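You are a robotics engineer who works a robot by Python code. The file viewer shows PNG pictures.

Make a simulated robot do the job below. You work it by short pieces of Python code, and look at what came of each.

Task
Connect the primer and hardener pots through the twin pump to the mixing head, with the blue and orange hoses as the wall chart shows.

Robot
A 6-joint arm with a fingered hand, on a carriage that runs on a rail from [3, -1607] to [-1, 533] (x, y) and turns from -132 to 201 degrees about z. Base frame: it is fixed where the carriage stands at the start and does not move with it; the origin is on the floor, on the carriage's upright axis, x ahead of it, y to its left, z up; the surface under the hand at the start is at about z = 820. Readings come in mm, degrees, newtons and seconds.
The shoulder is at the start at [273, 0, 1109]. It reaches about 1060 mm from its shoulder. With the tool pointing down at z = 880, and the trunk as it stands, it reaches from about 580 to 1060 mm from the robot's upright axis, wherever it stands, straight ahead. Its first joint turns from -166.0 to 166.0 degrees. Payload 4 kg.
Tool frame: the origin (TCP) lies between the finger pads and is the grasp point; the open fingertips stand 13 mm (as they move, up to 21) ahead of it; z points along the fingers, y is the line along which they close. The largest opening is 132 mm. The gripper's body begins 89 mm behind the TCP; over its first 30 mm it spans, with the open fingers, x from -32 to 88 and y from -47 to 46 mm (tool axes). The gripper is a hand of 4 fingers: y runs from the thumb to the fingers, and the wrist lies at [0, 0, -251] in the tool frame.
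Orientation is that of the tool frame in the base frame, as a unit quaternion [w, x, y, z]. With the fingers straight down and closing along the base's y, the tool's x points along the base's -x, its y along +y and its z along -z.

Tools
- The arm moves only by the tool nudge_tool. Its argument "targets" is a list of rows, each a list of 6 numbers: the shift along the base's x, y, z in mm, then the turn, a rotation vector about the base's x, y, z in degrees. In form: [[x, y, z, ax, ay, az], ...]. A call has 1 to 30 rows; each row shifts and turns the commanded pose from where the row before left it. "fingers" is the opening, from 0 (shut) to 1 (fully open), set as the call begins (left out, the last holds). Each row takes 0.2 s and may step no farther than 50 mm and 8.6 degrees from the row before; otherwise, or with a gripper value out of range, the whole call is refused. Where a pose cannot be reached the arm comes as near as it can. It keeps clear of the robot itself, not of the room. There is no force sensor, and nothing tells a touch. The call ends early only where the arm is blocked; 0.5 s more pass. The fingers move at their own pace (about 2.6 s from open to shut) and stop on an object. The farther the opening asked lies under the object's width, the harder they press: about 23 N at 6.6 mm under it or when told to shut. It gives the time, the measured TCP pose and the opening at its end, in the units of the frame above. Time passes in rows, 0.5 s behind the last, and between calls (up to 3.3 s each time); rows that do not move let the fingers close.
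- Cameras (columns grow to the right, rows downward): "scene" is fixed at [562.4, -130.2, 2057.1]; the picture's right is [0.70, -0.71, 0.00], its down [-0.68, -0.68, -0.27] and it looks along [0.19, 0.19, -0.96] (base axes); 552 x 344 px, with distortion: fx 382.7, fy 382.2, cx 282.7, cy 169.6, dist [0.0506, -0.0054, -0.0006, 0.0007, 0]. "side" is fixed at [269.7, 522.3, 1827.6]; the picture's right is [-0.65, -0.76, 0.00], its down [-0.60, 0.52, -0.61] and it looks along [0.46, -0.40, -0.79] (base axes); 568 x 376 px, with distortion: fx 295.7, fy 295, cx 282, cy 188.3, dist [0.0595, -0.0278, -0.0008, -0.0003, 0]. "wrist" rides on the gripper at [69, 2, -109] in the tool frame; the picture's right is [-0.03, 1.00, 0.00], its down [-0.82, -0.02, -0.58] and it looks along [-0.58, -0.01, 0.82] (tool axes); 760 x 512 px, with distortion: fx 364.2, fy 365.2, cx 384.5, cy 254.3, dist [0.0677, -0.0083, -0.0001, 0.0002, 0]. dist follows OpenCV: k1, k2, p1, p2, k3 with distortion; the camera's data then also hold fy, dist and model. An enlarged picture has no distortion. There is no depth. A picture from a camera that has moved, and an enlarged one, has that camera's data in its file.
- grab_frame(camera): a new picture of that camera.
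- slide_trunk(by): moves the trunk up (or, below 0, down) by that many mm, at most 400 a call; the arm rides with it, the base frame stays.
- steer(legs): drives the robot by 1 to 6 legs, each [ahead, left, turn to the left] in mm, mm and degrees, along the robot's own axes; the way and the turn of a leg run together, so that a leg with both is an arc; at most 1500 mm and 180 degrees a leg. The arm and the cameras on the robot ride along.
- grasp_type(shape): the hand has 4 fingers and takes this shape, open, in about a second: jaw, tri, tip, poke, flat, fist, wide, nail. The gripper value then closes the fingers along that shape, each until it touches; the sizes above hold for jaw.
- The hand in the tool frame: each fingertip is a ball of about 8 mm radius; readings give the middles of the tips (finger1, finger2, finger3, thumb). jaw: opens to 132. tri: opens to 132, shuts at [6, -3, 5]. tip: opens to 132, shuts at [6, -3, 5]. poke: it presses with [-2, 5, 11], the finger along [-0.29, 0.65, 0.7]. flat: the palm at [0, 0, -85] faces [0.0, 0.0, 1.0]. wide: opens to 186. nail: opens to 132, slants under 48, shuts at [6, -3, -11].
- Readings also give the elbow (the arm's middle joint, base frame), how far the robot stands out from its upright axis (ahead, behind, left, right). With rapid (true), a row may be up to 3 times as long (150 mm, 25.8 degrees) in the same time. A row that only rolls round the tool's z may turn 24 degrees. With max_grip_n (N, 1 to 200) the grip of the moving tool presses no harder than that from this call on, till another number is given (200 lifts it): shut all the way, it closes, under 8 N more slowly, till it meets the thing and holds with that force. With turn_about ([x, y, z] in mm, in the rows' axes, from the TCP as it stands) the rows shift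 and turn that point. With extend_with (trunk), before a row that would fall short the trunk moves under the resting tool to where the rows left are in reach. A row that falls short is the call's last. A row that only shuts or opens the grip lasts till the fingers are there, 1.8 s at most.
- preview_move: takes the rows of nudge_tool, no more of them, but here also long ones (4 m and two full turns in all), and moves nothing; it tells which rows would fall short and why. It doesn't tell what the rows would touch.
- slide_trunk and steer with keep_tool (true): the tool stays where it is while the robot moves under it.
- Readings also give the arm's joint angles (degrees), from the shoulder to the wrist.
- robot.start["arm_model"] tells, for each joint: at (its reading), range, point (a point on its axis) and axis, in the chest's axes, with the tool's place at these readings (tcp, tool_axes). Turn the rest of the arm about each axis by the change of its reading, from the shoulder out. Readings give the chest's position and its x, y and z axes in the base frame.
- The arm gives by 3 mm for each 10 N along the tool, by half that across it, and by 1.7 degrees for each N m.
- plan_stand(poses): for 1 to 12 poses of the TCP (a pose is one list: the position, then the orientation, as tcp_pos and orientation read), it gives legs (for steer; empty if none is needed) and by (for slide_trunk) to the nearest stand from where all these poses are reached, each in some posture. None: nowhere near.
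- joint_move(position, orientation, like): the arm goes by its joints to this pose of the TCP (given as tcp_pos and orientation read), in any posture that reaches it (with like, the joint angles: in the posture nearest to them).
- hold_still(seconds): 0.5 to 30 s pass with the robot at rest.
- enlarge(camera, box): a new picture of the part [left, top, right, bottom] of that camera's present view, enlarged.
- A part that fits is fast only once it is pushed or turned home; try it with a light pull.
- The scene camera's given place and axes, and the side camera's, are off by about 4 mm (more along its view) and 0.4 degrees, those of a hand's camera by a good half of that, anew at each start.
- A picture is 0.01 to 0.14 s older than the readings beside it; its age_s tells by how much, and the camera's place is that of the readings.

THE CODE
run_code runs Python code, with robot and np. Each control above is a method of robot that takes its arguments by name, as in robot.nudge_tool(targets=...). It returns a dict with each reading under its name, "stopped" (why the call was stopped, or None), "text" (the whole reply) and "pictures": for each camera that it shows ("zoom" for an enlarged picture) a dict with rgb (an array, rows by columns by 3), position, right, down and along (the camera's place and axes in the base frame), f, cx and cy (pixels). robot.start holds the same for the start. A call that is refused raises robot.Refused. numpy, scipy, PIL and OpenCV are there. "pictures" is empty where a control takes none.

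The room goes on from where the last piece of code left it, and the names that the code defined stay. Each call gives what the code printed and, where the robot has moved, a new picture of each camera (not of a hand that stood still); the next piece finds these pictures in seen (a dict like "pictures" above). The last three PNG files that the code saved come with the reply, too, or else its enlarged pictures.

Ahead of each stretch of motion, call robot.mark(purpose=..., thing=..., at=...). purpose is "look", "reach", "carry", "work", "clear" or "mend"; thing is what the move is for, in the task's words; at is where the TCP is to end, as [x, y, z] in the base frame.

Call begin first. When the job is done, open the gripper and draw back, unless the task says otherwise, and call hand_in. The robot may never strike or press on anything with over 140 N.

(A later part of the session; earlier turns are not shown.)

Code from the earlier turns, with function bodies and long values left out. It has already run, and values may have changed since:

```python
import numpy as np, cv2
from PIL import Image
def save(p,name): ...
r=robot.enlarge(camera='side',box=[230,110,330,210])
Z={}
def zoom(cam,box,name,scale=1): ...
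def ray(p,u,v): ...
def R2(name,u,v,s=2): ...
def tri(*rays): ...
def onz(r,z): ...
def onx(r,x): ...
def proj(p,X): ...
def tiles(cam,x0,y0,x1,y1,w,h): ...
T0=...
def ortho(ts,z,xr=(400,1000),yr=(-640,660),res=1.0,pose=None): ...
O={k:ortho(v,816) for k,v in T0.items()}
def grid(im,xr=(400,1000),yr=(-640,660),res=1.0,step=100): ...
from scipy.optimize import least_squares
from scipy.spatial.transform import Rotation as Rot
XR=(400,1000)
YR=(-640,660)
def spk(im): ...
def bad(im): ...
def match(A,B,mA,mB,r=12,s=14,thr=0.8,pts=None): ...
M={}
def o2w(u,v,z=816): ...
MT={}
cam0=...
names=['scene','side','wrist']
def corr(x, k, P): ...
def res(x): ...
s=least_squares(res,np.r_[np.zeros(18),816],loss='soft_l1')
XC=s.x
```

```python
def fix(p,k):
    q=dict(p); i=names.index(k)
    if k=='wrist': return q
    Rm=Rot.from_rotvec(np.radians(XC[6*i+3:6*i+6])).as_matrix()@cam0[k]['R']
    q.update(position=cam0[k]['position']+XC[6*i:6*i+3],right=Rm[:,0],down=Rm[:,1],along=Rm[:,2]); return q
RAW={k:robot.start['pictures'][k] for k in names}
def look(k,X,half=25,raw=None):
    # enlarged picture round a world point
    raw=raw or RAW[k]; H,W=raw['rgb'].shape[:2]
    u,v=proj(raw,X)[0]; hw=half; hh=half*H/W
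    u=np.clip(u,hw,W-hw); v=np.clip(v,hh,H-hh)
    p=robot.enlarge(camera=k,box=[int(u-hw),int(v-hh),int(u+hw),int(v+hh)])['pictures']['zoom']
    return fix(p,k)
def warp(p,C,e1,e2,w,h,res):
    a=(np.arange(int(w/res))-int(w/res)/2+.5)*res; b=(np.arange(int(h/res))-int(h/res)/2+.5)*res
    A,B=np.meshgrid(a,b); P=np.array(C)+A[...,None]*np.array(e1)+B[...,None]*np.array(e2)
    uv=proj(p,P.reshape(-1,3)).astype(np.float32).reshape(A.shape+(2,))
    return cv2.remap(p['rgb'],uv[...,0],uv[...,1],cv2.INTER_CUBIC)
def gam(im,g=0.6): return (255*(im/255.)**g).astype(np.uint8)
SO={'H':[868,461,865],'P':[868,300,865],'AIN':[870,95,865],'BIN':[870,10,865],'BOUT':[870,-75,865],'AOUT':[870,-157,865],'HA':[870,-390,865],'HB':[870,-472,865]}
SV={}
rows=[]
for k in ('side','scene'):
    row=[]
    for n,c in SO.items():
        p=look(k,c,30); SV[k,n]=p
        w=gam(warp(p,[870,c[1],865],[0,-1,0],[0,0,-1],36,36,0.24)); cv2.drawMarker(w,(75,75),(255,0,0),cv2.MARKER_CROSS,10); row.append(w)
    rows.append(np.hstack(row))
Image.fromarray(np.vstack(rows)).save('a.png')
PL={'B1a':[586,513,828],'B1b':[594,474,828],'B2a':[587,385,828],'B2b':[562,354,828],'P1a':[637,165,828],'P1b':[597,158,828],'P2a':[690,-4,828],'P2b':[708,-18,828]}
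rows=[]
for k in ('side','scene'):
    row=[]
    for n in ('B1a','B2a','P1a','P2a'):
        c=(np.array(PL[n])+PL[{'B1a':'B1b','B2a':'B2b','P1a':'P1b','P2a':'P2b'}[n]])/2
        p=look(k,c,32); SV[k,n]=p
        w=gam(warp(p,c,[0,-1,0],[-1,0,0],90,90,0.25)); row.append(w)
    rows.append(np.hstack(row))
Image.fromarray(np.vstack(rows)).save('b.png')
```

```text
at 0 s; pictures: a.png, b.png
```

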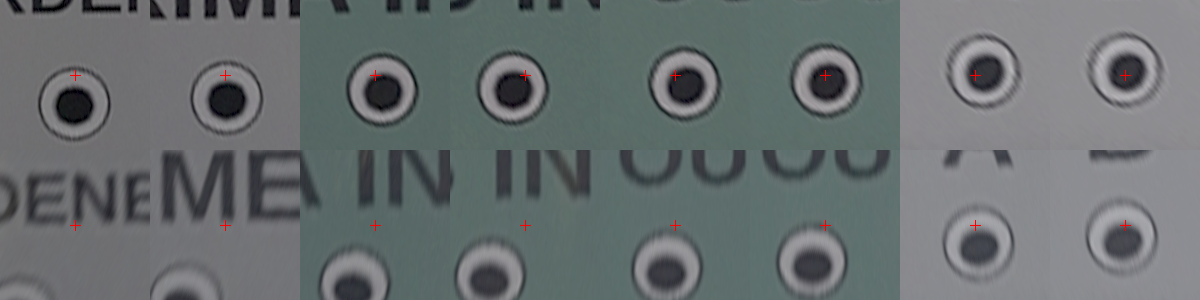

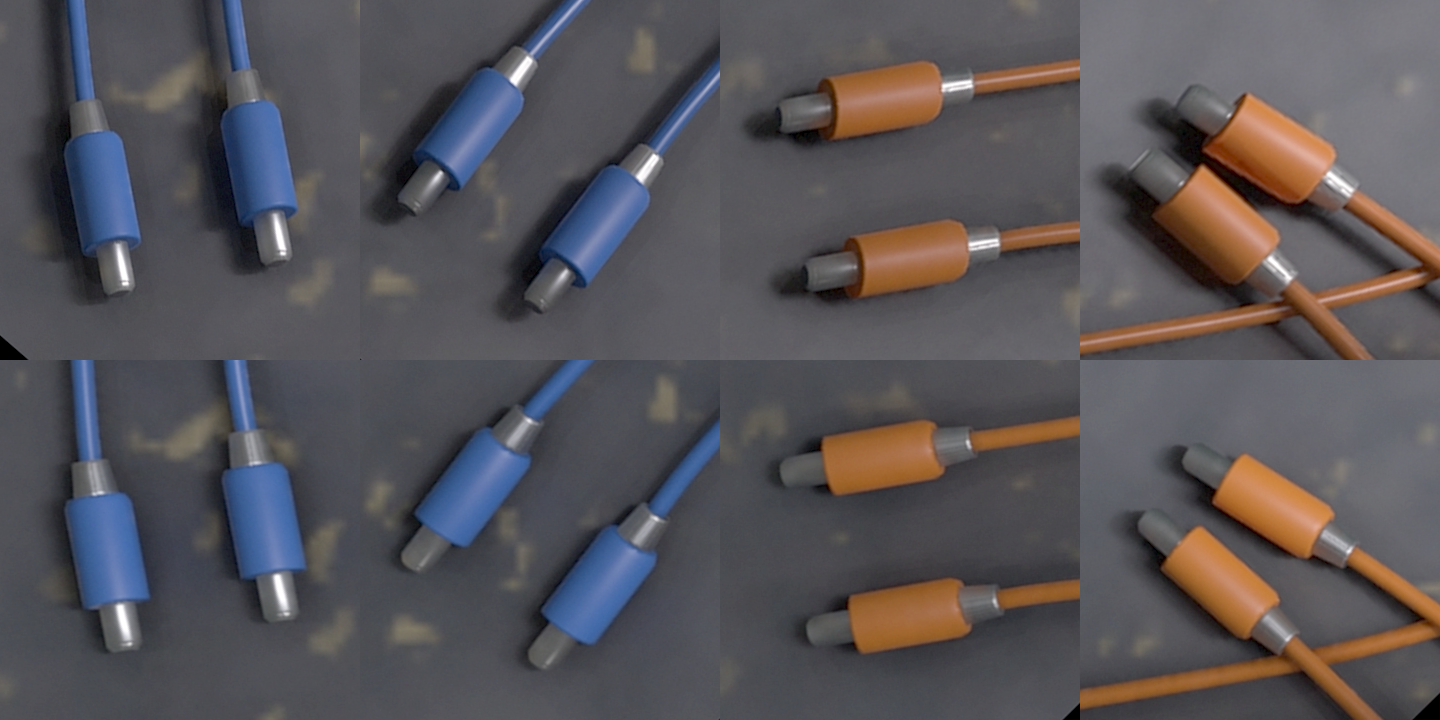

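```python
from scipy.ndimage import map_coordinates
from scipy.optimize import minimize
def samp(p,P,img=None):
    uv=proj(p,P.reshape(-1,3)); g=img if img is not None else p['rgb'].astype(float).mean(2)
    return map_coordinates(g,[uv[:,1],uv[:,0]],order=1,mode='nearest').reshape(P.shape[:-1])
th=np.linspace(0,2*np.pi,72,endpoint=False)
def ringfit(p,c,x,span=8,n=np.array([1,0,0.])):
    g=p['rgb'].astype(float).mean(2)
    e1=np.cross([0,0,1],n); e2=np.array([0,0,1.])
    circ=np.cos(th)[:,None]*e1+np.sin(th)[:,None]*e2
    def sc(q):
        C=np.array([x,q[0],q[1]])
        f=lambda r:samp(p,C+r*circ,g).mean()
        return f(8.4)-0.5*f(7.4)-0.5*f(9.4)+0.3*(f(2.5)-f(6.5))
    best=min(((sc((c[1]+a,c[2]+b)),c[1]+a,c[2]+b) for a in np.arange(-span,span+.1,1.) for b in np.arange(-span,span+.1,1.)))
    s=minimize(sc,best[1:],method='Nelder-Mead',options=dict(xatol=.01,fatol=.001,initial_simplex=np.array(best[1:])+np.array([[0,0],[.4,0],[0,.4]])))
    return np.array([x,*s.x])
def rayto(p,X):
    d=X-p['position']; return np.array(p['position'],float),d/np.linalg.norm(d)
SK={}
for n,c in SO.items():
    x={'H':865,'P':866,'AIN':867,'BIN':867,'BOUT':868,'AOUT':868,'HA':869,'HB':869}[n]
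    rs=[rayto(SV[k,n],ringfit(SV[k,n],[x,c[1],865],x)) for k in ('side','scene')]
    SK[n],e=tri(*rs); print(n,SK[n],e)
def fixw0(p):
    q=dict(p); Rm=Rot.from_rotvec(np.radians(XC[15:18])).as_matrix()@cam0['wrist']['R']
    q.update(position=cam0['wrist']['position']+XC[12:15],right=Rm[:,0],down=Rm[:,1],along=Rm[:,2]); return q
for n in ('AOUT','HA','HB'):
    p=fixw0(look('wrist',SK[n],50)); print(n,'wrist',ringfit(p,SK[n],SK[n][0]))
```

```text
H [863.47 461.85 868.68] [0.1, 0.1]
P [864.33 301.69 868.6 ] [0.0, 0.0]
AIN [865.38  96.5  868.72] [0.1, 0.1]
BIN [865.91  16.48 868.47] [0.0, 0.0]
BOUT [866.37 -73.79 868.66] [0.0, 0.0]
AOUT [ 866.74 -153.64  868.78] [0.0, 0.0]
HA [ 867.82 -388.93  869.18] [0.1, 0.1]
HB [ 868.3  -469.35  868.76] [0.0, 0.0]
AOUT wrist [ 866.74 -153.67  869.11]
HA wrist [ 867.82 -389.09  869.35]
HB wrist [ 868.3  -469.12  869.18]
at 0 s; pictures: 090_zoom.png, 091_zoom.png, 092_zoom.png
```

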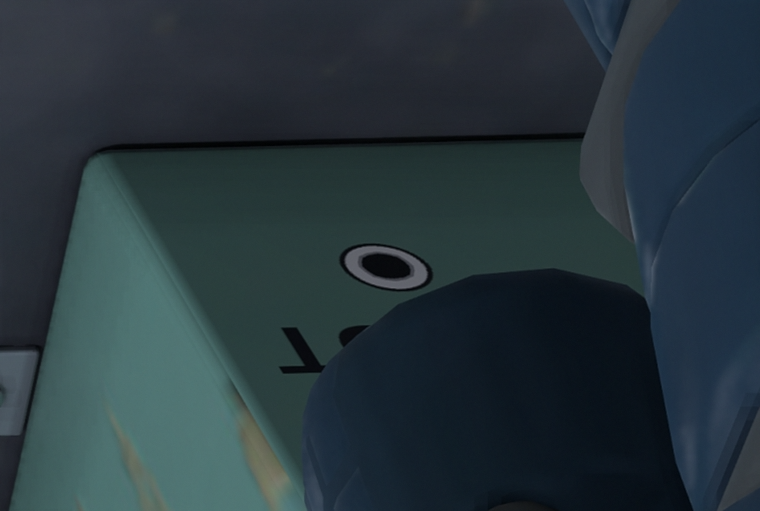

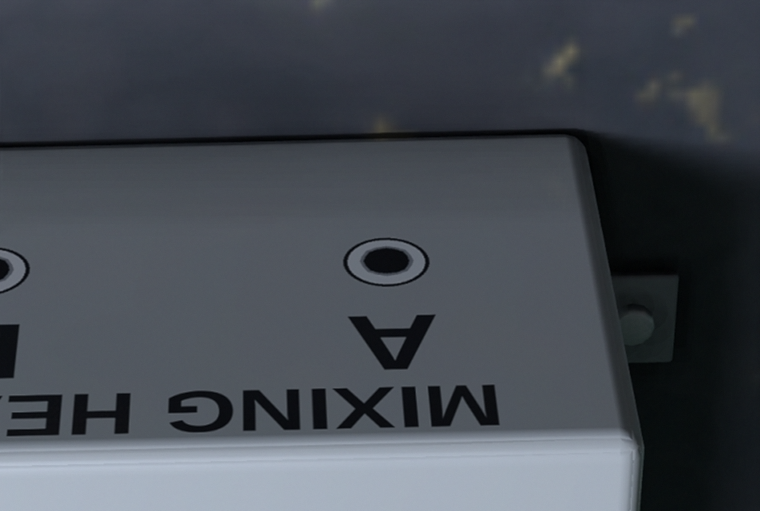

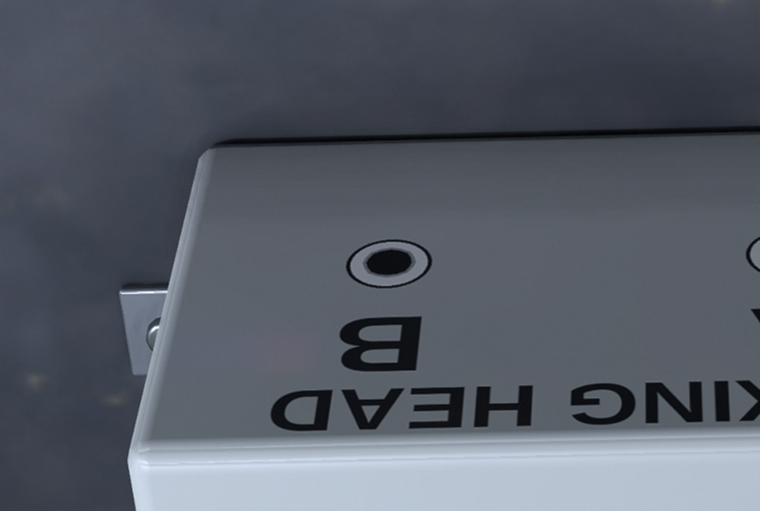

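```python
def axis(yaw,pit):
    y,p=np.radians([yaw,pit]); return np.array([np.cos(y)*np.cos(p),np.sin(y)*np.cos(p),np.sin(p)])
def colmap(p,col):
    f=p['rgb'].astype(float)
    return (f[...,0]-f[...,2]) if col=='o' else (f[...,2]-f[...,0])
def edgepts(p,q,r,L):
    # silhouette points of the body and their outward neighbours
    C=np.array(q[:3]); a=axis(q[3],q[4]); v=p['position']-C; w=v-a*(v@a); D=np.linalg.norm(w); w/=D; n=np.cross(a,w)
    ca=r/D; sa=np.sqrt(1-ca*ca); P=[];N=[];tag=[]
    for sg in (1,-1):
        d=w*ca+sg*n*sa
        for s in np.linspace(-L/2+3,L/2-2,12): P.append(C+a*s+r*d); N.append(d); tag.append(0)
    for e in (1,-1):
        if (v-e*a*L/2)@a*e<0:   # end face hidden: near rim is the outline
            for t in np.radians(np.linspace(-65,65,11)):
                P.append(C+e*a*L/2+r*(np.cos(t)*w+np.sin(t)*n)); N.append(e*a); tag.append(e)
    return np.array(P),np.array(N),np.array(tag)
def findedges(p,m,P,N,rng=2.0):
    ts=np.linspace(-rng,rng,41); S=samp(p,P[:,None]+ts[None,:,None]*N[:,None],m)
    g=-np.gradient(S,axis=1); g=np.clip(g,0,None); k=g.argmax(1); out=[];st=[]
    for i in range(len(P)):
        sl=slice(max(k[i]-4,0),k[i]+5); ww=g[i,sl]**2; out.append((ts[sl]*ww).sum()/max(ww.sum(),1e-9)); st.append(g[i,k[i]])
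    return proj(p,P+np.array(out)[:,None]*N),np.array(st)
def fitplug(views,q0,col,r=7.,L=28.,free_dim=False,prior=None,it=5,keep=None):
    q=np.r_[q0,r,L].astype(float); ms=[cv2.GaussianBlur(colmap(p,col),(0,0),1) for p in views]
    for i in range(it):
        obs=[]
        for j,(p,m) in enumerate(zip(views,ms)):
            P,N,tag=edgepts(p,q,q[5],q[6]); uv,st=findedges(p,m,P,N,[3,2,1.5,1,1,1,1,1][i])
            ok=st>0.3*np.median(st)
            if keep is not None: ok&=keep(j,P,tag,q)
            obs.append((uv,ok,tag))
        def rs(x):
            out=[]
            for p,(uv,ok,tag) in zip(views,obs):
                P,N,t=edgepts(p,x,x[5],x[6])
                if len(P)!=len(uv): out.append(np.zeros(ok.sum())); continue
                a=proj(p,P); b=proj(p,P+0.1*N)-a
                ax=axis(x[3],x[4]); Tn=np.where((t==0)[:,None],ax,np.cross(ax,P-x[:3])/x[5]); tt=proj(p,P+0.1*Tn)-a
                nn=np.stack([-tt[:,1],tt[:,0]],1); nn/=np.linalg.norm(nn,axis=1)[:,None]
                sc=np.linalg.norm(p['position']-x[:3])/p['f']
                out.append((((uv-a)*nn).sum(1)*sc/0.15)[ok])
            out.append((x[5:]-[r,L])/(3 if free_dim else 0.001))
            if prior is not None: out.append((x[:5]-prior[0])/prior[1])
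            return np.concatenate(out)
        s=least_squares(rs,q,loss='soft_l1'); q=s.x
    return q,np.median(np.abs(s.fun))*0.15
def overlay(p,q,r=7,L=28,im=None,col=(0,255,0),TL=12.5):
    im=gam(p['rgb'],0.7).copy() if im is None else im
    C=np.array(q[:3]); a=axis(q[3],q[4]); e1=np.cross(a,[0,0,1]); e1/=np.linalg.norm(e1); e2=np.cross(a,e1)
    circ=np.cos(th)[:,None]*e1+np.sin(th)[:,None]*e2
    for s0,s1,r0,r1 in ((-L/2,L/2,r,r),(L/2,L/2+TL,4,4),(-L/2-8,-L/2,3.7,4.7)):
        uv=proj(p,np.vstack([C+a*s0+r0*circ,C+a*s1+r1*circ])); h=cv2.convexHull((uv*16).astype(np.int32))
        cv2.polylines(im,[h],True,col,1,cv2.LINE_AA,4)
    return im
q0={'B1a':[585,513,826,184,0],'B1b':[594,474,826,186,0],'B2a':[587,385,826,146,0],'B2b':[562,354,826,146,0],'P1a':[637,165,826,98,0],'P1b':[597,158,826,98,0],'P2a':[690,-1,826,45,0],'P2b':[708,-14,826,55,0]}
PQ={}
for n in q0:
    vs=[SV[k,n[:2]+'a'] for k in ('side','scene')]
    q,e=fitplug(vs,q0[n],'b' if n[0]=='B' else 'o',free_dim=True); PQ[n]=q; print(n,q,round(e,2))
ims=[]
for k in ('side','scene'):
    row=[]
    for n in ('B2','P2'):
        p=SV[k,n+'a']; im=overlay(p,PQ[n+'a'],*PQ[n+'a'][5:]); im=overlay(p,PQ[n+'b'],*PQ[n+'b'][5:],im=im); 
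        u,v=proj(p,(PQ[n+'a'][:3]+PQ[n+'b'][:3])/2)[0].astype(int); row.append(cv2.resize(im[v-120:v+120,u-140:u+140],None,fx=2,fy=2,interpolation=cv2.INTER_CUBIC))
    ims.append(np.hstack(row))
Image.fromarray(np.vstack(ims)).save('a.png')
```

```text
B1a [586.61 512.81 825.23 190.78   0.35   7.26  28.04] 0.12
B1b [594.01 473.55 825.54 191.07   1.07   7.37  28.03] 0.1
B2a [587.82 386.87 825.45 142.39   0.27   7.27  26.71] 0.09
B2b [563.43 355.33 825.26 142.59  -0.23   7.36  26.75] 0.06
P1a [637.83 166.12 825.43  99.89   0.13   7.34  26.72] 0.05
P1b [598.21 159.56 825.45 100.17   0.98   7.34  26.65] 0.05
P2a [688.29  -1.49 826.15  48.29  -1.31   7.2   26.96] 0.09
P2b [707.49 -14.44 825.88  58.41   0.95   7.48  26.86] 0.09
at 0 s; pictures: a.png
```

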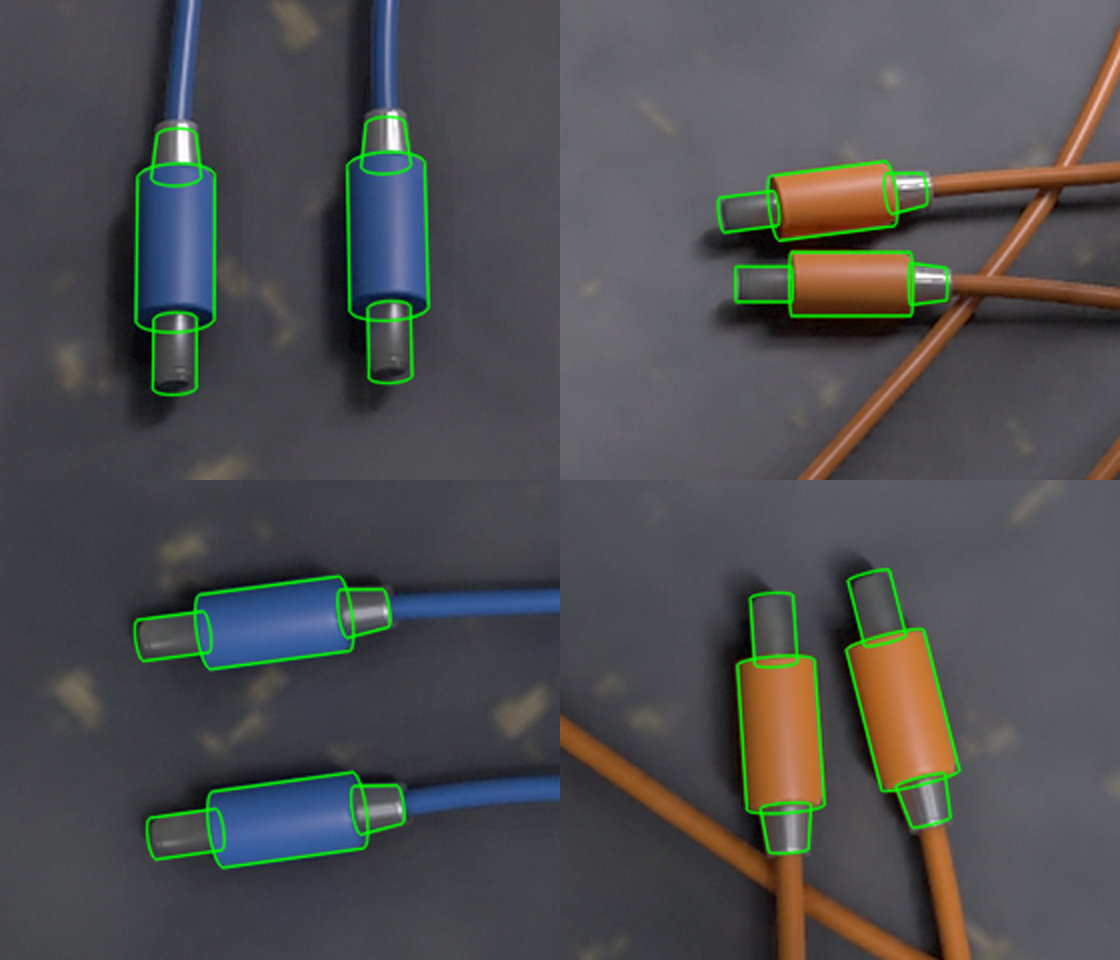

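```python
AM=robot.start['arm_model']
def fk(q,chest=np.array([272.5,0,1109.])):
    T=np.eye(4)
    for i in range(7):
        ax=np.array(AM['axis'][i],float)
        if not ax.any(): continue
        Rm=Rot.from_rotvec(ax/np.linalg.norm(ax)*np.radians(q[i]-AM['at'][i])).as_matrix(); pt=np.array(AM['point'][i])
        A=np.eye(4);A[:3,:3]=Rm;A[:3,3]=pt-Rm@pt; T=T@A
    return T[:3,:3]@np.array(AM['tcp'])+T[:3,3]+chest, T[:3,:3]@np.array(AM['tool_axes']).T
def Rtool(yaw,pit=0.,roll=0.):   # pit>0: plug nose (tool -x) up
    return Rot.from_euler('ZYX',[yaw,-pit,roll],degrees=True).as_matrix()@np.diag([-1.,1,-1])
def ik(p,Rm,q0,cy=0):
    def f(x):
        q=np.insert(x,2,0); a,b=fk(q,np.array([272.5,cy,1109.])); return np.r_[a-p,Rot.from_matrix(b@Rm.T).as_rotvec()*300]
    s=least_squares(f,np.delete(q0,2)); return np.insert(s.x,2,0),np.abs(s.fun).max()
for cy in (0,-270):
    print('carriage',cy)
    for n,q in PQ.items():
        p=q[:3]-23*axis(q[3],0)+[0,0,7]; az=np.degrees(np.arctan2(p[1]-cy,p[0]-272))
        j,e=ik(p,Rtool(q[3]),np.array([-az,30,0,100,0,50,-90+az-q[3]]),cy); print(n,j.round(0),round(e,1))
    for n,c in SK.items():
        p=c+[-36,0,7]; az=np.degrees(np.arctan2(p[1]-cy,p[0]-272))
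        j,e=ik(p,Rtool(0),np.array([-az,30,0,100,0,50,-90+az]),cy); print(n,j.round(0),round(e,1))
# heights of the boxes and pots
Zf={n:fix(Z[n],'side' if n[0]=='s' else 'scene') for n in Z if n[0] in 'sc'}
def RF(name,u,v,s=2): return ray(Zf[name],(u+0.5)/s-0.5,(v+0.5)/s-0.5)
print('pump top',onx(RF('s_pump',308,518),865.5),onx(RF('s_pump',969,84),867))
print('head top',onx(RF('s_head',518,507),868),onx(RF('s_head',812,314),868.5))
print('pot base top',onx(RF('s_pots',335,624),863.5),onx(RF('s_pots',588,452),863.5))
zoom('scene',[195,22,295,122],'c_pots',2)
```

```text
carriage 0
B1a [ -57.   50.    0.   91.   -0.   39. -224.] 0.0
B1b [ -54.   47.    0.   97.   -0.   35. -227.] 0.0
B2a [ -48.   40.    0.  115.   -0.   25. -184.] 0.0
B2b [ -48.   38.    0.  122.   -0.   21. -185.] 0.0
P1a [ -21.   34.    0.  133.   -0.   14. -169.] 0.0
P1b [ -23.   32.    0.  139.   -0.    9. -168.] 0.0
P2a [   3.   34.    0.  132.   -0.   14. -141.] 0.0
P2b [   5.   35.    0.  128.   -0.   17. -153.] 0.0
H [-40.  59.   0.  64.  -0.  58. -50.] 0.0
P [-28.  47.   0.  88.  -0.  45. -61.] 0.0
AIN [-10.  41.   0. 102.  -0.  37. -80.] 0.0
BIN [ -2.  40.   0. 104.  -0.  36. -88.] 0.0
BOUT [  8.  41.   0. 103.  -0.  37. -98.] 0.0
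AOUT [  15.   42.    0.   99.   -0.   38. -105.] 0.0
HA [  35.   53.    0.   76.   -0.   51. -125.] 0.0
HB [  40.   60.    0.   61.   -0.   59. -130.] 0.0
carriage -270
B1a [ -67.   86.    0.   11.   -0.   77. -214.] 28.4
B1b [ -65.   86.    0.   11.   -0.   80. -216.] 10.5
B2a [ -63.   63.    0.   63.   -0.   55. -170.] 0.0
B2b [ -63.   57.    0.   75.   -0.   48. -169.] 0.0
P1a [ -48.   44.    0.  104.   -0.   31. -142.] 0.0
P1b [ -51.   42.    0.  110.   -0.   28. -139.] 0.0
P2a [ -32.   38.    0.  120.   -0.   22. -106.] 0.0
P2b [ -29.   39.    0.  118.   -0.   23. -119.] 0.0
H [-53.  84.   0.  11.  -0.  74. -37.] 54.1
P [-46.  76.   0.  26.  -0.  77. -44.] 0.0
AIN [-33.  51.   0.  80.  -0.  49. -57.] 0.0
BIN [-27.  47.   0.  89.  -0.  44. -63.] 0.0
BOUT [-19.  43.   0.  97.  -0.  40. -71.] 0.0
AOUT [-12.  41.   0. 101.  -0.  37. -78.] 0.0
HA [  12.   41.    0.  101.   -0.   38. -102.] 0.0
HB [  20.   44.    0.   96.   -0.   40. -110.] 0.0
pump top [865.5  138.03 947.52] [ 867.   -193.73  949.16]
head top [ 868.   -345.92  928.05] [ 868.5  -509.47  928.14]
pot base top [863.5  513.76 916.95] [863.5  409.12 920.29]
c_pots (347, 552, 3) 1338.6 407.3 512.7
at 0 s; pictures: c_pots.png
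```

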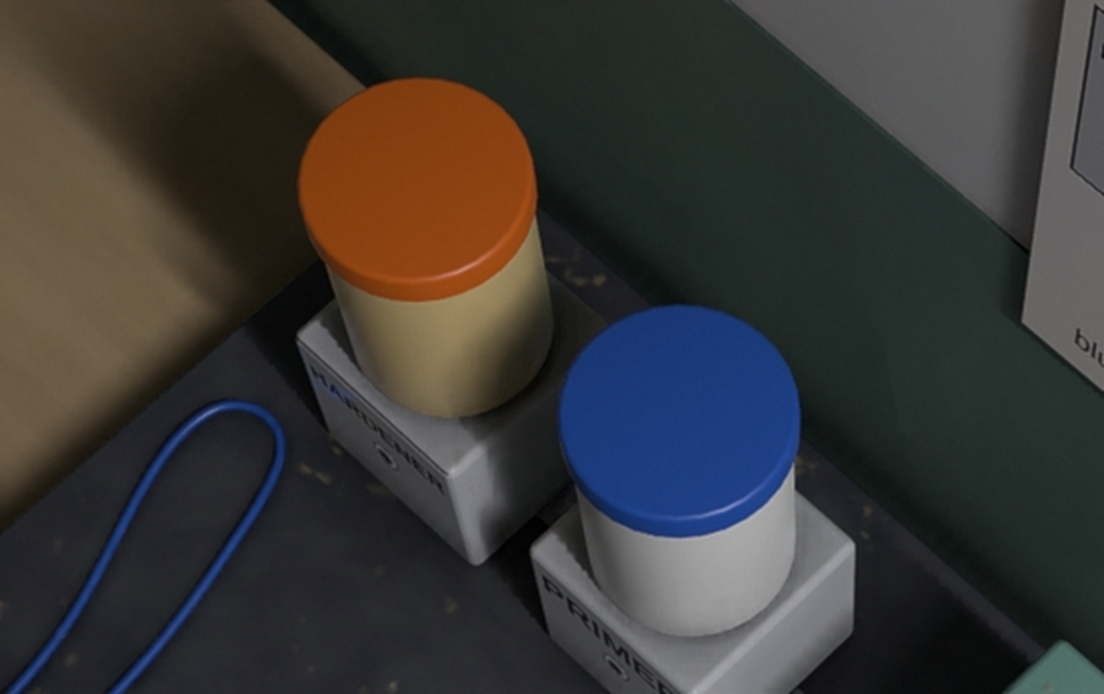

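```python
c,e=tri(RF('c_pots',418,181),RF('s_pots',287,254)); print('lid',c,e,np.linalg.norm(onz(RF('c_pots',300,181),c[2])-c))
def quatR(o): return Rot.from_quat([o[1],o[2],o[3],o[0]]).as_matrix()
def ypr(Rm):
    y,p,r=Rot.from_matrix(Rm@np.diag([-1.,1,-1])).as_euler('ZYX',degrees=True); return np.array([y,-p,r])
CMD=np.array([622.5,-415.2,1218.,0,0,0])   # x y z yaw(unwrapped) pitch roll, as commanded
LAST=robot.start; LOG=[]
def report(r):
    global LAST; LAST=r; LOG.append((CMD.copy(),{k:v for k,v in r.items() if k not in('pictures','text')}))
    a=ypr(quatR(r['orientation'])); a[0]+=360*round((CMD[3]-a[0])/360)
    print('t',r['time_s'],'stopped',r['stopped'],'tcp',r['tcp_pos'],'ypr',a,'| err',np.r_[r['tcp_pos'],a]-CMD,'grip',r['grip_width'])
    print('  tips',r['fingertips'],'joints',r['joint angles'],'base',r['robot x, y, heading'])
def plan(wps,v=42.,w=8.2,smooth=3,start=None):
    # wps: poses [x,y,z,yaw,pitch,roll(,speed mm/row)]; returns the poses of the rows
    cur=(CMD if start is None else start).copy(); P=[cur]; T=[0.]
    for wp in wps:
        wp=list(wp); vv=wp[6] if len(wp)>6 else v; p=np.array((wp+[0,0])[:6],float)
        T.append(T[-1]+max(np.linalg.norm(p[:3]-P[-1][:3])/vv,np.linalg.norm(p[3:]-P[-1][3:])/w,1e-3)); P.append(p)
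    P=np.array(P);T=np.array(T); sm=smooth-1; n=int(np.ceil(T[-1]+sm)); k=(T[-1]+sm)/n
    out=[]
    for i in range(1,n+1):
        ts=np.clip(i*k-np.linspace(0,sm,21),0,T[-1]); out.append([np.interp(ts,T,P[:,j]).mean() for j in range(6)])
    out[-1]=P[-1]; return np.array(out)
def torows(poses,start=None):
    cur=(CMD if start is None else start); rows=[]
    for p in poses:
        rv=Rot.from_matrix(Rtool(*p[3:])@Rtool(*cur[3:]).T).as_rotvec(degrees=True); rows.append([float(x) for x in np.r_[p[:3]-cur[:3],rv]]); cur=p
    return rows
def go(wps,mm=None,wait=0,**kw):
    global CMD
    extra={k:kw.pop(k) for k in list(kw) if k in('max_grip_n',)}
    poses=plan(wps,**kw) if len(wps) else np.zeros((0,6))
    poses=np.vstack([poses]+[poses[-1] if len(poses) else CMD]*wait)
    for i in range(0,len(poses),30):
        ch=poses[i:i+30]; a=dict(targets=torows(ch),**extra)
        if mm is not None and i==0: a['fingers']=float(mm/132.)
        r=robot.nudge_tool(**a); CMD=ch[-1].copy(); report(r)
        if r['stopped']: print(r['text']); break
    return r
def inframe(q,s,t):
    a=axis(q[3],0); return q[:3]+s*a+t*np.array([-a[1],a[0],0])
q=PQ['P2b']; p=inframe(q,-22-18,-2.8); tgt=[p[0],p[1],885,q[3],0,0]
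wps=[[p[0],p[1]-15,945,q[3],0,0],tgt+[25]]
print(robot.preview_move(targets=torows(plan(wps)))['text'])
robot.mark(purpose='reach',thing='plug of the top orange hose',at=[float(p[0]),float(p[1]),836.])
r=go(wps,mm=18); print(r['text'])
```

```text
Traceback (most recent call last):
  File "code12", line 2, in <module>
    c,e=tri(RF('c_pots',418,181),RF('s_pots',287,254)); print('lid',c,e,np.linalg.norm(onz(RF('c_pots',300,181),c[2])-c))
            ~~^^^^^^^^^^^^^^^^^^
  File "code11", line 27, in RF
    def RF(name,u,v,s=2): return ray(Zf[name],(u+0.5)/s-0.5,(v+0.5)/s-0.5)
                                     ~~^^^^^^
KeyError: 'c_pots'
at 0 s; pictures: none, as the robot has not moved
```

```python
Zf['c_pots']=fix(Z['c_pots'],'scene')
c,e=tri(RF('c_pots',418,181),RF('s_pots',287,254)); print('lid',c,e,np.linalg.norm(onz(RF('c_pots',300,181),c[2])-c))
def quatR(o): return Rot.from_quat([o[1],o[2],o[3],o[0]]).as_matrix()
def ypr(Rm):
    y,p,r=Rot.from_matrix(Rm@np.diag([-1.,1,-1])).as_euler('ZYX',degrees=True); return np.array([y,-p,r])
CMD=np.array([622.5,-415.2,1218.,0,0,0])   # x y z yaw(unwrapped) pitch roll, as commanded
LAST=robot.start; LOG=[]
def report(r):
    global LAST; LAST=r; LOG.append((CMD.copy(),{k:v for k,v in r.items() if k not in('pictures','text')}))
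    a=ypr(quatR(r['orientation'])); a[0]+=360*round((CMD[3]-a[0])/360)
    print('t',r['time_s'],'stopped',r['stopped'],'tcp',r['tcp_pos'],'ypr',a,'| err',np.r_[r['tcp_pos'],a]-CMD,'grip',r['grip_width'])
    print('  tips',np.array(r['fingertips']).tolist(),'joints',r['joint angles'],'base',r['robot x, y, heading'])
def plan(wps,v=42.,w=8.2,smooth=3,start=None):
    # wps: poses [x,y,z,yaw,pitch,roll(,speed mm/row)]; returns the poses of the rows
    cur=(CMD if start is None else start).copy(); P=[cur]; T=[0.]
    for wp in wps:
        wp=list(wp); vv=wp[6] if len(wp)>6 else v; p=np.array((wp+[0,0])[:6],float)
        T.append(T[-1]+max(np.linalg.norm(p[:3]-P[-1][:3])/vv,np.linalg.norm(p[3:]-P[-1][3:])/w,1e-3)); P.append(p)
    P=np.array(P);T=np.array(T); sm=smooth-1; n=int(np.ceil(T[-1]+sm)); k=(T[-1]+sm)/n
    out=[]
    for i in range(1,n+1):
        ts=np.clip(i*k-np.linspace(0,sm,21),0,T[-1]); out.append([np.interp(ts,T,P[:,j]).mean() for j in range(6)])
    out[-1]=P[-1]; return np.array(out)
def torows(poses,start=None):
    cur=(CMD if start is None else start); rows=[]
    for p in poses:
        rv=Rot.from_matrix(Rtool(*p[3:])@Rtool(*cur[3:]).T).as_rotvec(degrees=True); rows.append([float(x) for x in np.r_[p[:3]-cur[:3],rv]]); cur=p
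    return rows
def go(wps,mm=None,wait=0,**kw):
    global CMD
    extra={k:kw.pop(k) for k in list(kw) if k in('max_grip_n',)}
    poses=plan(wps,**kw) if len(wps) else np.zeros((0,6))
    poses=np.vstack([poses]+[poses[-1] if len(poses) else CMD]*wait)
    for i in range(0,len(poses),30):
        ch=poses[i:i+30]; a=dict(targets=torows(ch),**extra)
        if mm is not None and i==0: a['fingers']=float(mm/132.)
        r=robot.nudge_tool(**a); CMD=ch[-1].copy(); report(r)
        if r['stopped']: print(r['text']); break
    return r
def inframe(q,s,t):
    a=axis(q[3],0); return q[:3]+s*a+t*np.array([-a[1],a[0],0])
q=PQ['P2b']; p=inframe(q,-22-18,-2.8); tgt=[p[0],p[1],880,q[3],0,0]
wps=[[p[0],p[1]-15,935,q[3],0,0],tgt+[25]]
print(robot.preview_move(targets=torows(plan(wps)))['text'])
robot.mark(purpose='reach',thing='plug of the top orange hose',at=[float(p[0]),float(p[1]),836.])
r=go(wps,mm=18); print(r['text'])
```

```text
lid [ 919.3   461.7  1040.64] [0.6, 0.6] 50.98149886842582
every row is in reach
fingertips at the last pose, as now bent (base frame): [[617.0, -27.0, 875.0], [636.0, 4.0, 875.0], [762.0, -74.0, 875.0], [743.0, -104.0, 875.0]]
t 3.6 stopped None tcp [689.1, -49.6, 879.1] ypr [58.31 -0.19  0.37] | err [ 0.18  0.38 -0.9  -0.1  -0.19  0.37] grip 18.5
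  tips [[17.4, 17.0, 6.0], [-18.2, 17.5, 4.6], [-17.6, -17.1, 5.2], [18.0, -16.9, 4.5]] joints [6.8, 28.7, 0.0, 128.6, -0.2, 23.1, -154.9] base [0.3, 2.1, -0.1]
time_s: 3.6
tcp_pos: [689.1, -49.6, 879.1]
orientation: [-0.003, -0.487, 0.873, 0.002]
grip_width: 18.5
shape: jaw
fingertips: [[17.4, 17.0, 6.0], [-18.2, 17.5, 4.6], [-17.6, -17.1, 5.2], [18.0, -16.9, 4.5]]
joint angles: [6.8, 28.7, 0.0, 128.6, -0.2, 23.1, -154.9]
elbow: [511.2, -30.7, 1460.4]
joints allow a turn about the tool's z of: [330.0, -10.0]
trunk travel left (down, up): [-425.0, 203.0]
robot x, y, heading: [0.3, 2.1, -0.1]
stands out: [753.0, 300.0, 763.0, 1837.0]
chest position: [272.3, -0.4, 1108.8]
chest axes: [[1.0, 0.0, 0.0], [0.0, 1.0, 0.0], [0.0, 0.0, 1.0]]
at 4 s; pictures: scene, wrist, side
```

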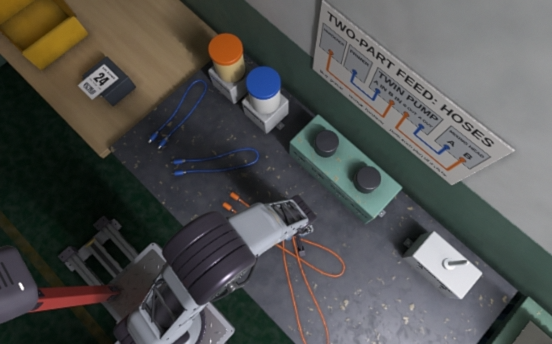

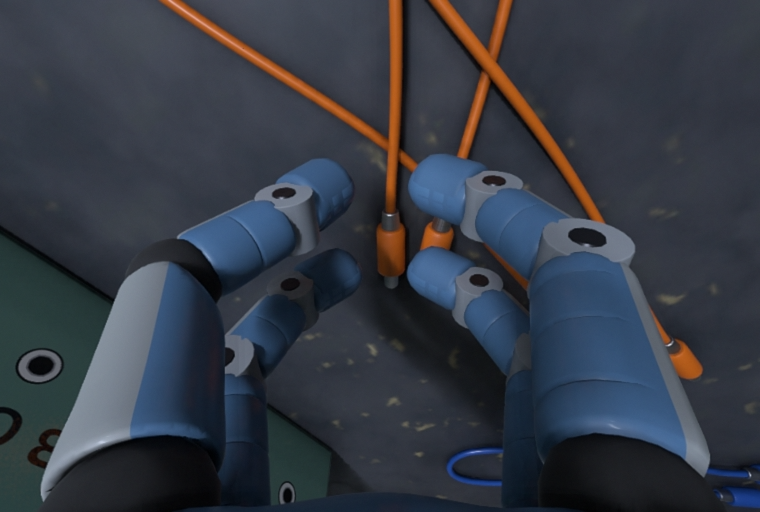

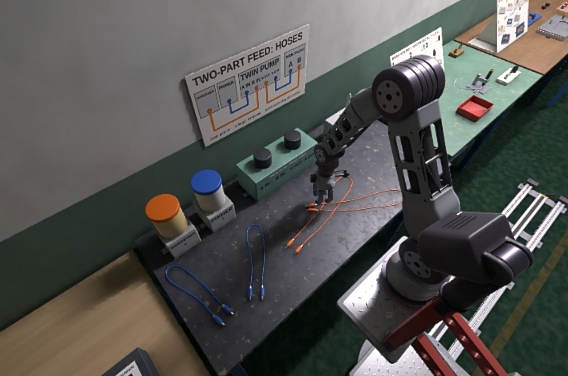

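```python
W1=seen['wrist']; print({k:v for k,v in W1.items() if k!='rgb'})
zoom('wrist',[240,110,560,330],'w1',1.5)
zoom('side',[295,140,365,215],'s1',2)
zoom('scene',[265,185,335,265],'c1',2)
```

```text
{'position': array([ 651.8, -108.1,  988.7]), 'right': array([-0.84,  0.55,  0.01]), 'down': array([0.45, 0.68, 0.57]), 'along': array([ 0.31,  0.48, -0.82]), 'f': 364.2, 'cx': 384.5, 'cy': 254.3, 'fy': 365.2, 'dist': array([ 0.07, -0.01, -0.  ,  0.  ,  0.  ]), 'model': 'radial', 'age_s': 0.027}
w1 (511, 760, 3) 854.8 344.9 334.2
s1 (377, 568, 3) 1483.1 44.0 242.3
c1 (347, 552, 3) 1662.1 200.9 -67.1
at 4 s; pictures: w1.png, s1.png, c1.png
```

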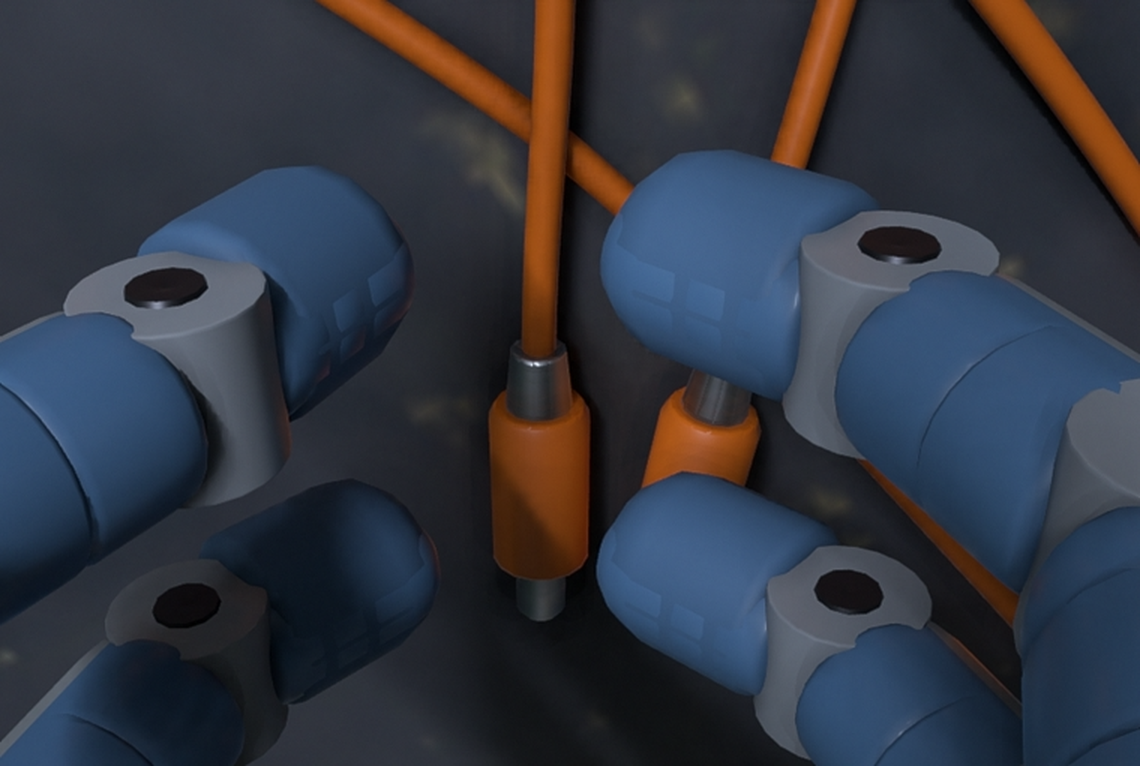

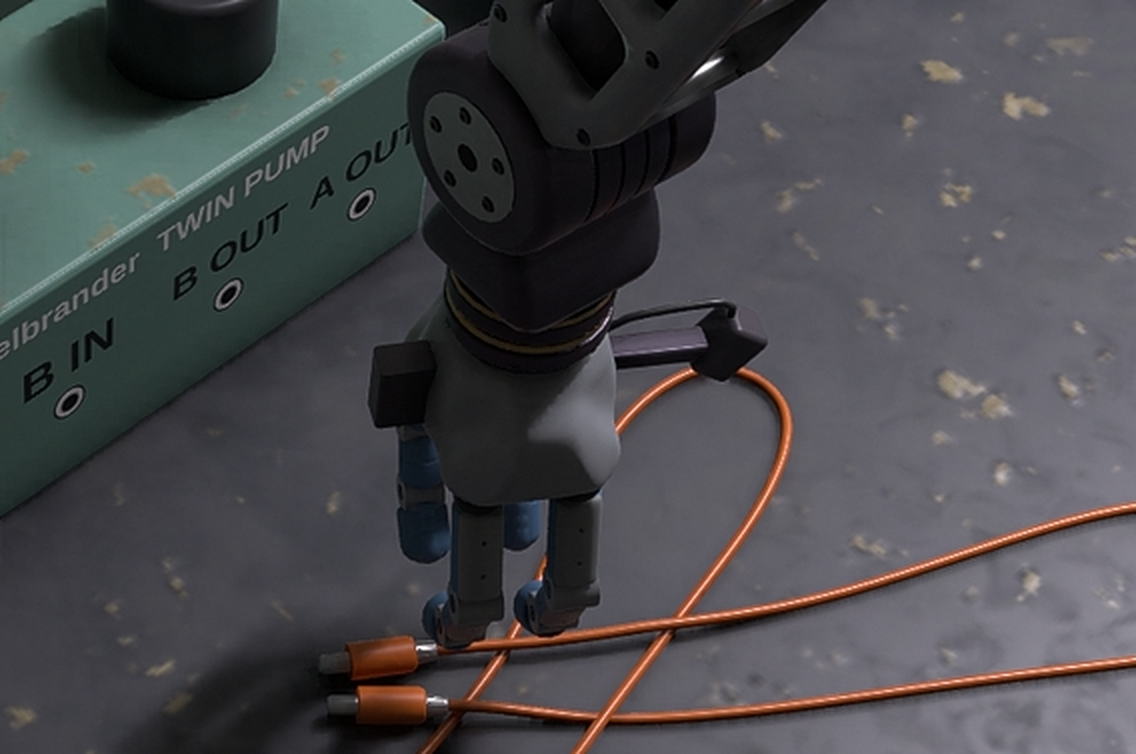

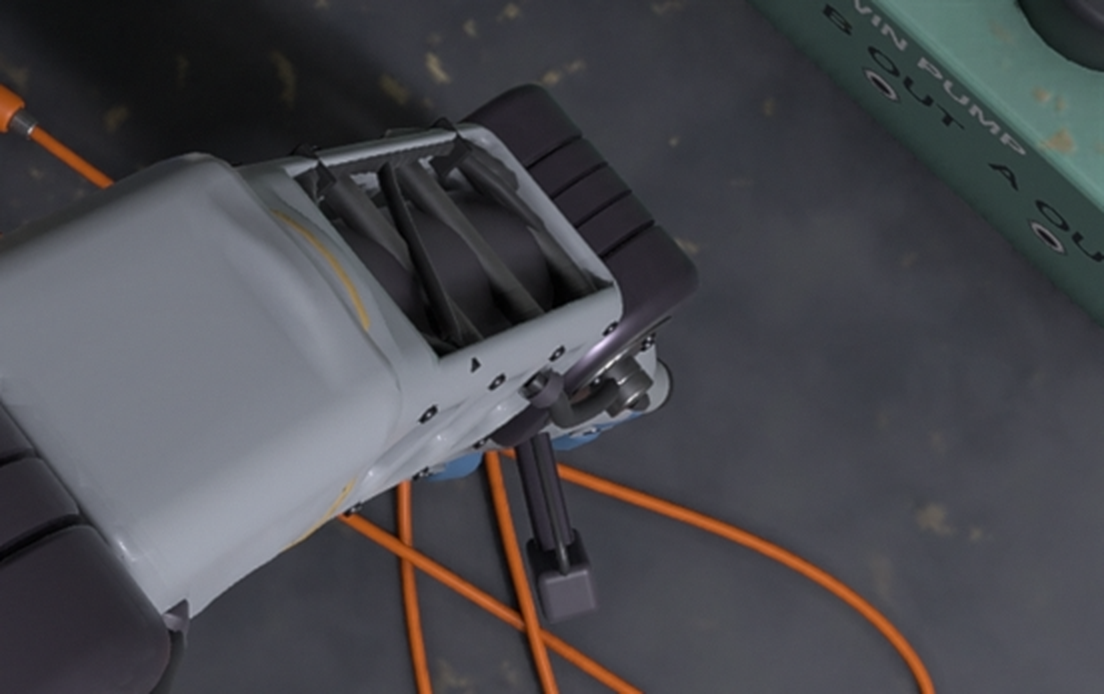

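```python
def toolray(r,rd):
    Rm=quatR(rd['orientation']); return Rm.T@(r[0]-np.array(rd['tcp_pos'])),Rm.T@r[1]
Zf['s1']=fix(Z['s1'],'side'); Zf['s_hand']=fix(Z['s_hand'],'side'); Zf['c1']=fix(Z['c1'],'scene')
print('cam in tool',toolray((W1['position'],W1['along']),LAST), toolray((RAW['wrist']['position'],RAW['wrist']['along']),robot.start))
for n,uv,x in [('rearL dip',(900,243),27),('rearR dip',(166,287),27),('frontL dip',(848,590),-9),('frontR dip',(186,605),-9)]:
    print(n,onx(toolray(R2('w1',*uv,1.5),LAST),x))
for n,uv,x in [('rearL pip',(587,237),28),('rearL dip',(494,181),27),('frontR pip',(228,356),-8)]:
    print(n,onx(toolray(ray(W1,*uv),LAST),x))
print('box top front corner',tri(toolray(RF('s1',374,346),LAST),toolray(RF('s_hand',412,112),robot.start)))
print('box bottom front corner',tri(toolray(RF('s1',375,427),LAST),toolray(RF('s_hand',373,205),robot.start)))
def ony(r,y): return r[0]+r[1]*(y-r[0][1])/r[1][1]
for uv in [(374,346),(375,427),(368,398),(424,426),(430,343)]:
    print(uv,[ony(toolray(RF('s1',*uv),LAST),y) for y in (-10,10,20)])
# draw the spans over the side picture
def drawtool(p,rd,pts,im=None,rad=None,col=(0,255,0),s=2):
    im=cv2.resize(gam(p['rgb'],.6),None,fx=s,fy=s,interpolation=cv2.INTER_CUBIC) if im is None else im
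    Rm=quatR(rd['orientation']); Wp=np.array(pts)@Rm.T+rd['tcp_pos']; uv=(proj(p,Wp)+.5)*s-.5
    for (u,v),X in zip(uv,Wp):
        cv2.circle(im,(int(u),int(v)),int(rad*s*p['f']/((X-p['position'])@p['along'])) if rad else 2,col,1,cv2.LINE_AA)
    return im
im=drawtool(Z['w1'],LAST,LAST['fingertips'],rad=8,s=1.5)
for n in ('P2a','P2b'):
    qq=PQ[n]; big=dict(Z['w1']); big.update(f=big['f']*1.5,cx=(big['cx']+.5)*1.5-.5,cy=(big['cy']+.5)*1.5-.5); im=overlay(big,qq,7.3,26.8,im=im,col=(255,255,0))
Image.fromarray(im).save('a.png')
Image.fromarray(drawtool(Zf['s1'],LAST,LAST['fingertips'],rad=8)).save('b.png')
```

```text
cam in tool (array([  69.73,    1.71, -109.36]), array([-0.58, -0.02,  0.82])) (array([  68.28,    3.2 , -108.14]), array([-0.58, -0.01,  0.82]))
rearL dip [ 27.    30.87 -14.28]
rearR dip [ 27.   -26.65 -19.01]
frontL dip [ -9.    31.24 -13.64]
frontR dip [ -9.   -32.57 -13.84]
rearL pip [ 28.    41.69 -45.66]
rearL dip [ 27.    30.69 -14.93]
frontR pip [ -8.   -42.15 -44.4 ]
box top front corner (array([ -56.26,   -3.7 , -133.55]), [2.9, 2.9])
box bottom front corner (array([ -54.88,    7.21, -104.16]), [0.3, 0.3])
(374, 346) [array([ -53.15,  -10.  , -129.66]), array([ -59.4 ,   10.  , -153.83]), array([ -62.52,   20.  , -165.91])]
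(375, 427) [array([-49.3 , -10.  , -82.52]), array([ -55.67,   10.  , -108.08]), array([ -58.85,   20.  , -120.86])]
(368, 398) [array([ -53.25,  -10.  , -100.28]), array([ -59.5 ,   10.  , -125.31]), array([ -62.62,   20.  , -137.83])]
(424, 426) [array([-30.26, -10.  , -79.28]), array([ -37.19,   10.  , -104.94]), array([ -40.65,   20.  , -117.77])]
(430, 343) [array([ -32.22,  -10.  , -127.34]), array([ -39.09,   10.  , -151.57]), array([ -42.53,   20.  , -163.69])]
at 4 s; pictures: a.png, b.png
```

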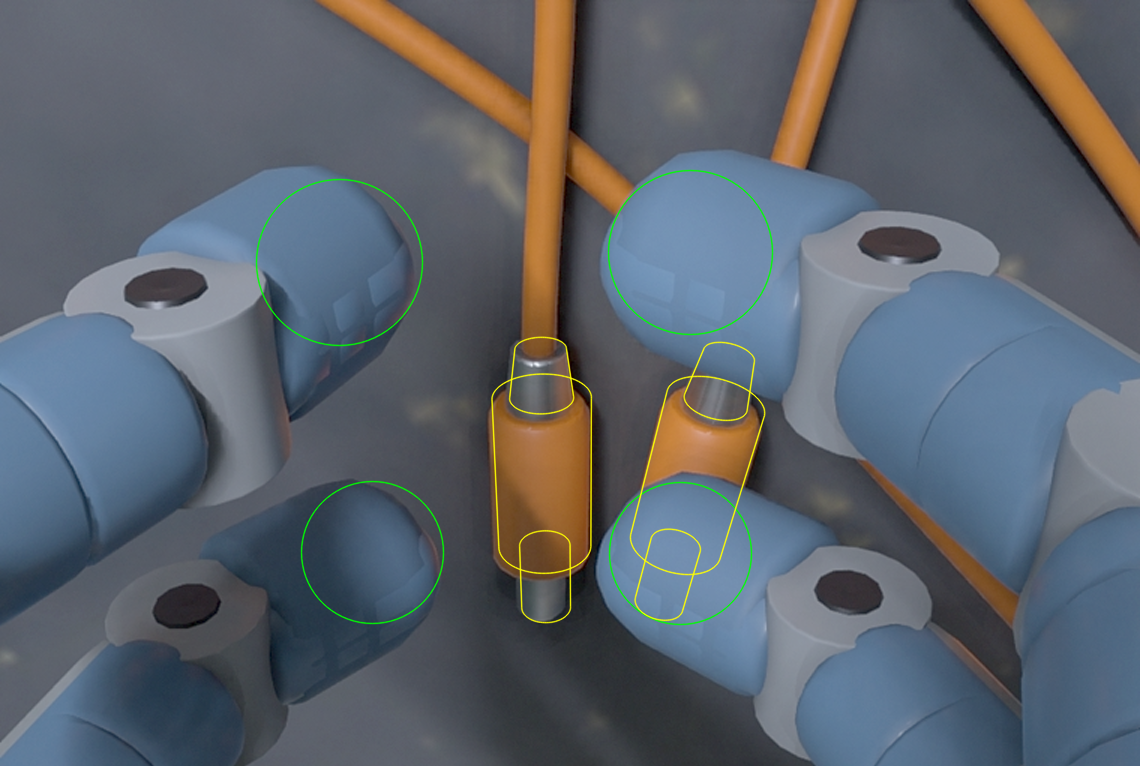

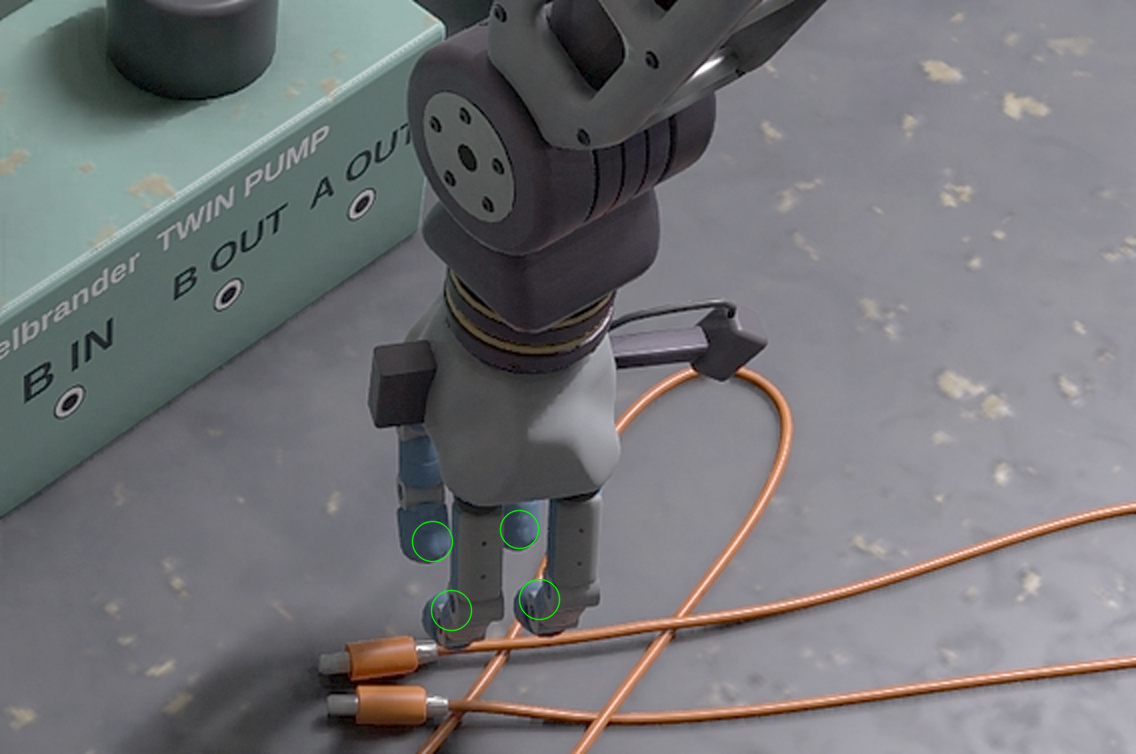

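```python
ZT=float(XC[18])
MAP={k:ortho([fix(p,k) for p in T0[k]],ZT) for k in ('side','scene')}
MAP['wrist']=ortho([fixw0(p) for p in T0['wrist']],ZT)
MM={}
for k in MAP:
    m=bad(MAP[k]); m[:140]=True; m[545:]=True; m[:,:70]=True; MM[k]=m
MM['wrist'][:265,560:810]=True; MM['scene'][280:400,1070:]=True
def setpose(p,pos,Rm):
    q=dict(p); q.update(position=np.array(pos),right=Rm[:,0],down=Rm[:,1],along=Rm[:,2]); return q
def camR(p):
    Rm=np.stack([p['right'],p['down'],p['along']],1); U,_,V=np.linalg.svd(Rm); return U@V
def speckles(W,ref='side',thr=0.75,show=None):
    # matches of the bench speckles: map point, pixel in the raw wrist picture
    xs=np.arange(XR[1],XR[0],-1.); ys=np.arange(YR[1],YR[0],-1.); X,Y=np.meshgrid(xs,ys,indexing='ij'); P=np.stack([X.ravel(),Y.ravel(),np.full(X.size,ZT)],1)
    d=P-W['position']; dep=d@W['along']; ok=(dep>30)&(np.abs(d@W['right'])<1.05*dep)&(np.abs(d@W['down'])<0.72*dep)&(np.linalg.norm(d,axis=1)<520)
    uv=proj(W,P).astype(np.float32); uv[~ok]=-10
    im=cv2.remap(cv2.GaussianBlur(W['rgb'],(0,0),0.6),uv[:,0].reshape(X.shape),uv[:,1].reshape(X.shape),cv2.INTER_LINEAR)
    mb=bad(im); m=match(MAP[ref],im,MM[ref]|mb,mb,r=9,s=5,thr=thr)
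    if show: Image.fromarray(gam(im)).save(show)
    if len(m)==0: return np.zeros((0,3)),np.zeros((0,2))
    return o2w(m[:,0],m[:,1],ZT),proj(W,o2w(m[:,2],m[:,3],ZT))
def pnp(W,P,uv,sp=2.0,sr=0.25,sig=None):
    R0=camR(W); p0=np.array(W['position'])
    def cam(x): return setpose(W,p0+x[:3],Rot.from_rotvec(np.radians(x[3:])).as_matrix()@R0)
    sg=(0.25*W['f']/np.linalg.norm(P-p0,axis=1))[:,None] if sig is None else sig
    f=lambda x:np.r_[((proj(cam(x),P)-uv)/sg).ravel(),x[:3]/sp,x[3:]/sr]
    s=least_squares(f,np.zeros(6),loss='soft_l1'); return cam(s.x),s.x,np.sqrt(np.diag(np.linalg.inv(s.jac.T@s.jac))),np.median(np.abs(s.fun[:-6]))
Ps=[];Us=[]
for ref in ('side','scene'):
    P_,uv_=speckles(W1,ref); print(ref,len(P_)); Ps.append(P_);Us.append(uv_)
for n in ('BOUT','AIN'):
    c=ringfit(W1,SK[n],SK[n][0],span=3); print(n,c-SK[n]); Ps.append(np.repeat(SK[n][None],2,0)); Us.append(np.repeat(proj(W1,c),2,0))
W1c,x,sd,e=pnp(W1,np.vstack(Ps),np.vstack(Us)); print(x,sd,e)
print('cam in tool',toolray((W1c['position'],W1c['along']),LAST))
print('start', toolray((fixw0(RAW['wrist'])['position'],fixw0(RAW['wrist'])['along']),robot.start))
```

```text
side 19
scene 21
BOUT [ 0.   -0.56  1.34]
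AIN [ 0.   -1.66  1.83]
[-0.58  0.1  -1.42  0.04 -0.07  0.15] [0.29 0.16 0.15 0.03 0.05 0.04] 0.3555475235812394
cam in tool (array([  69.94,    2.25, -107.94]), array([-0.58, -0.02,  0.82]))
start (array([  68.84,    2.8 , -108.97]), array([-0.57, -0.01,  0.82]))
at 4 s; pictures: none, as the robot has not moved
```

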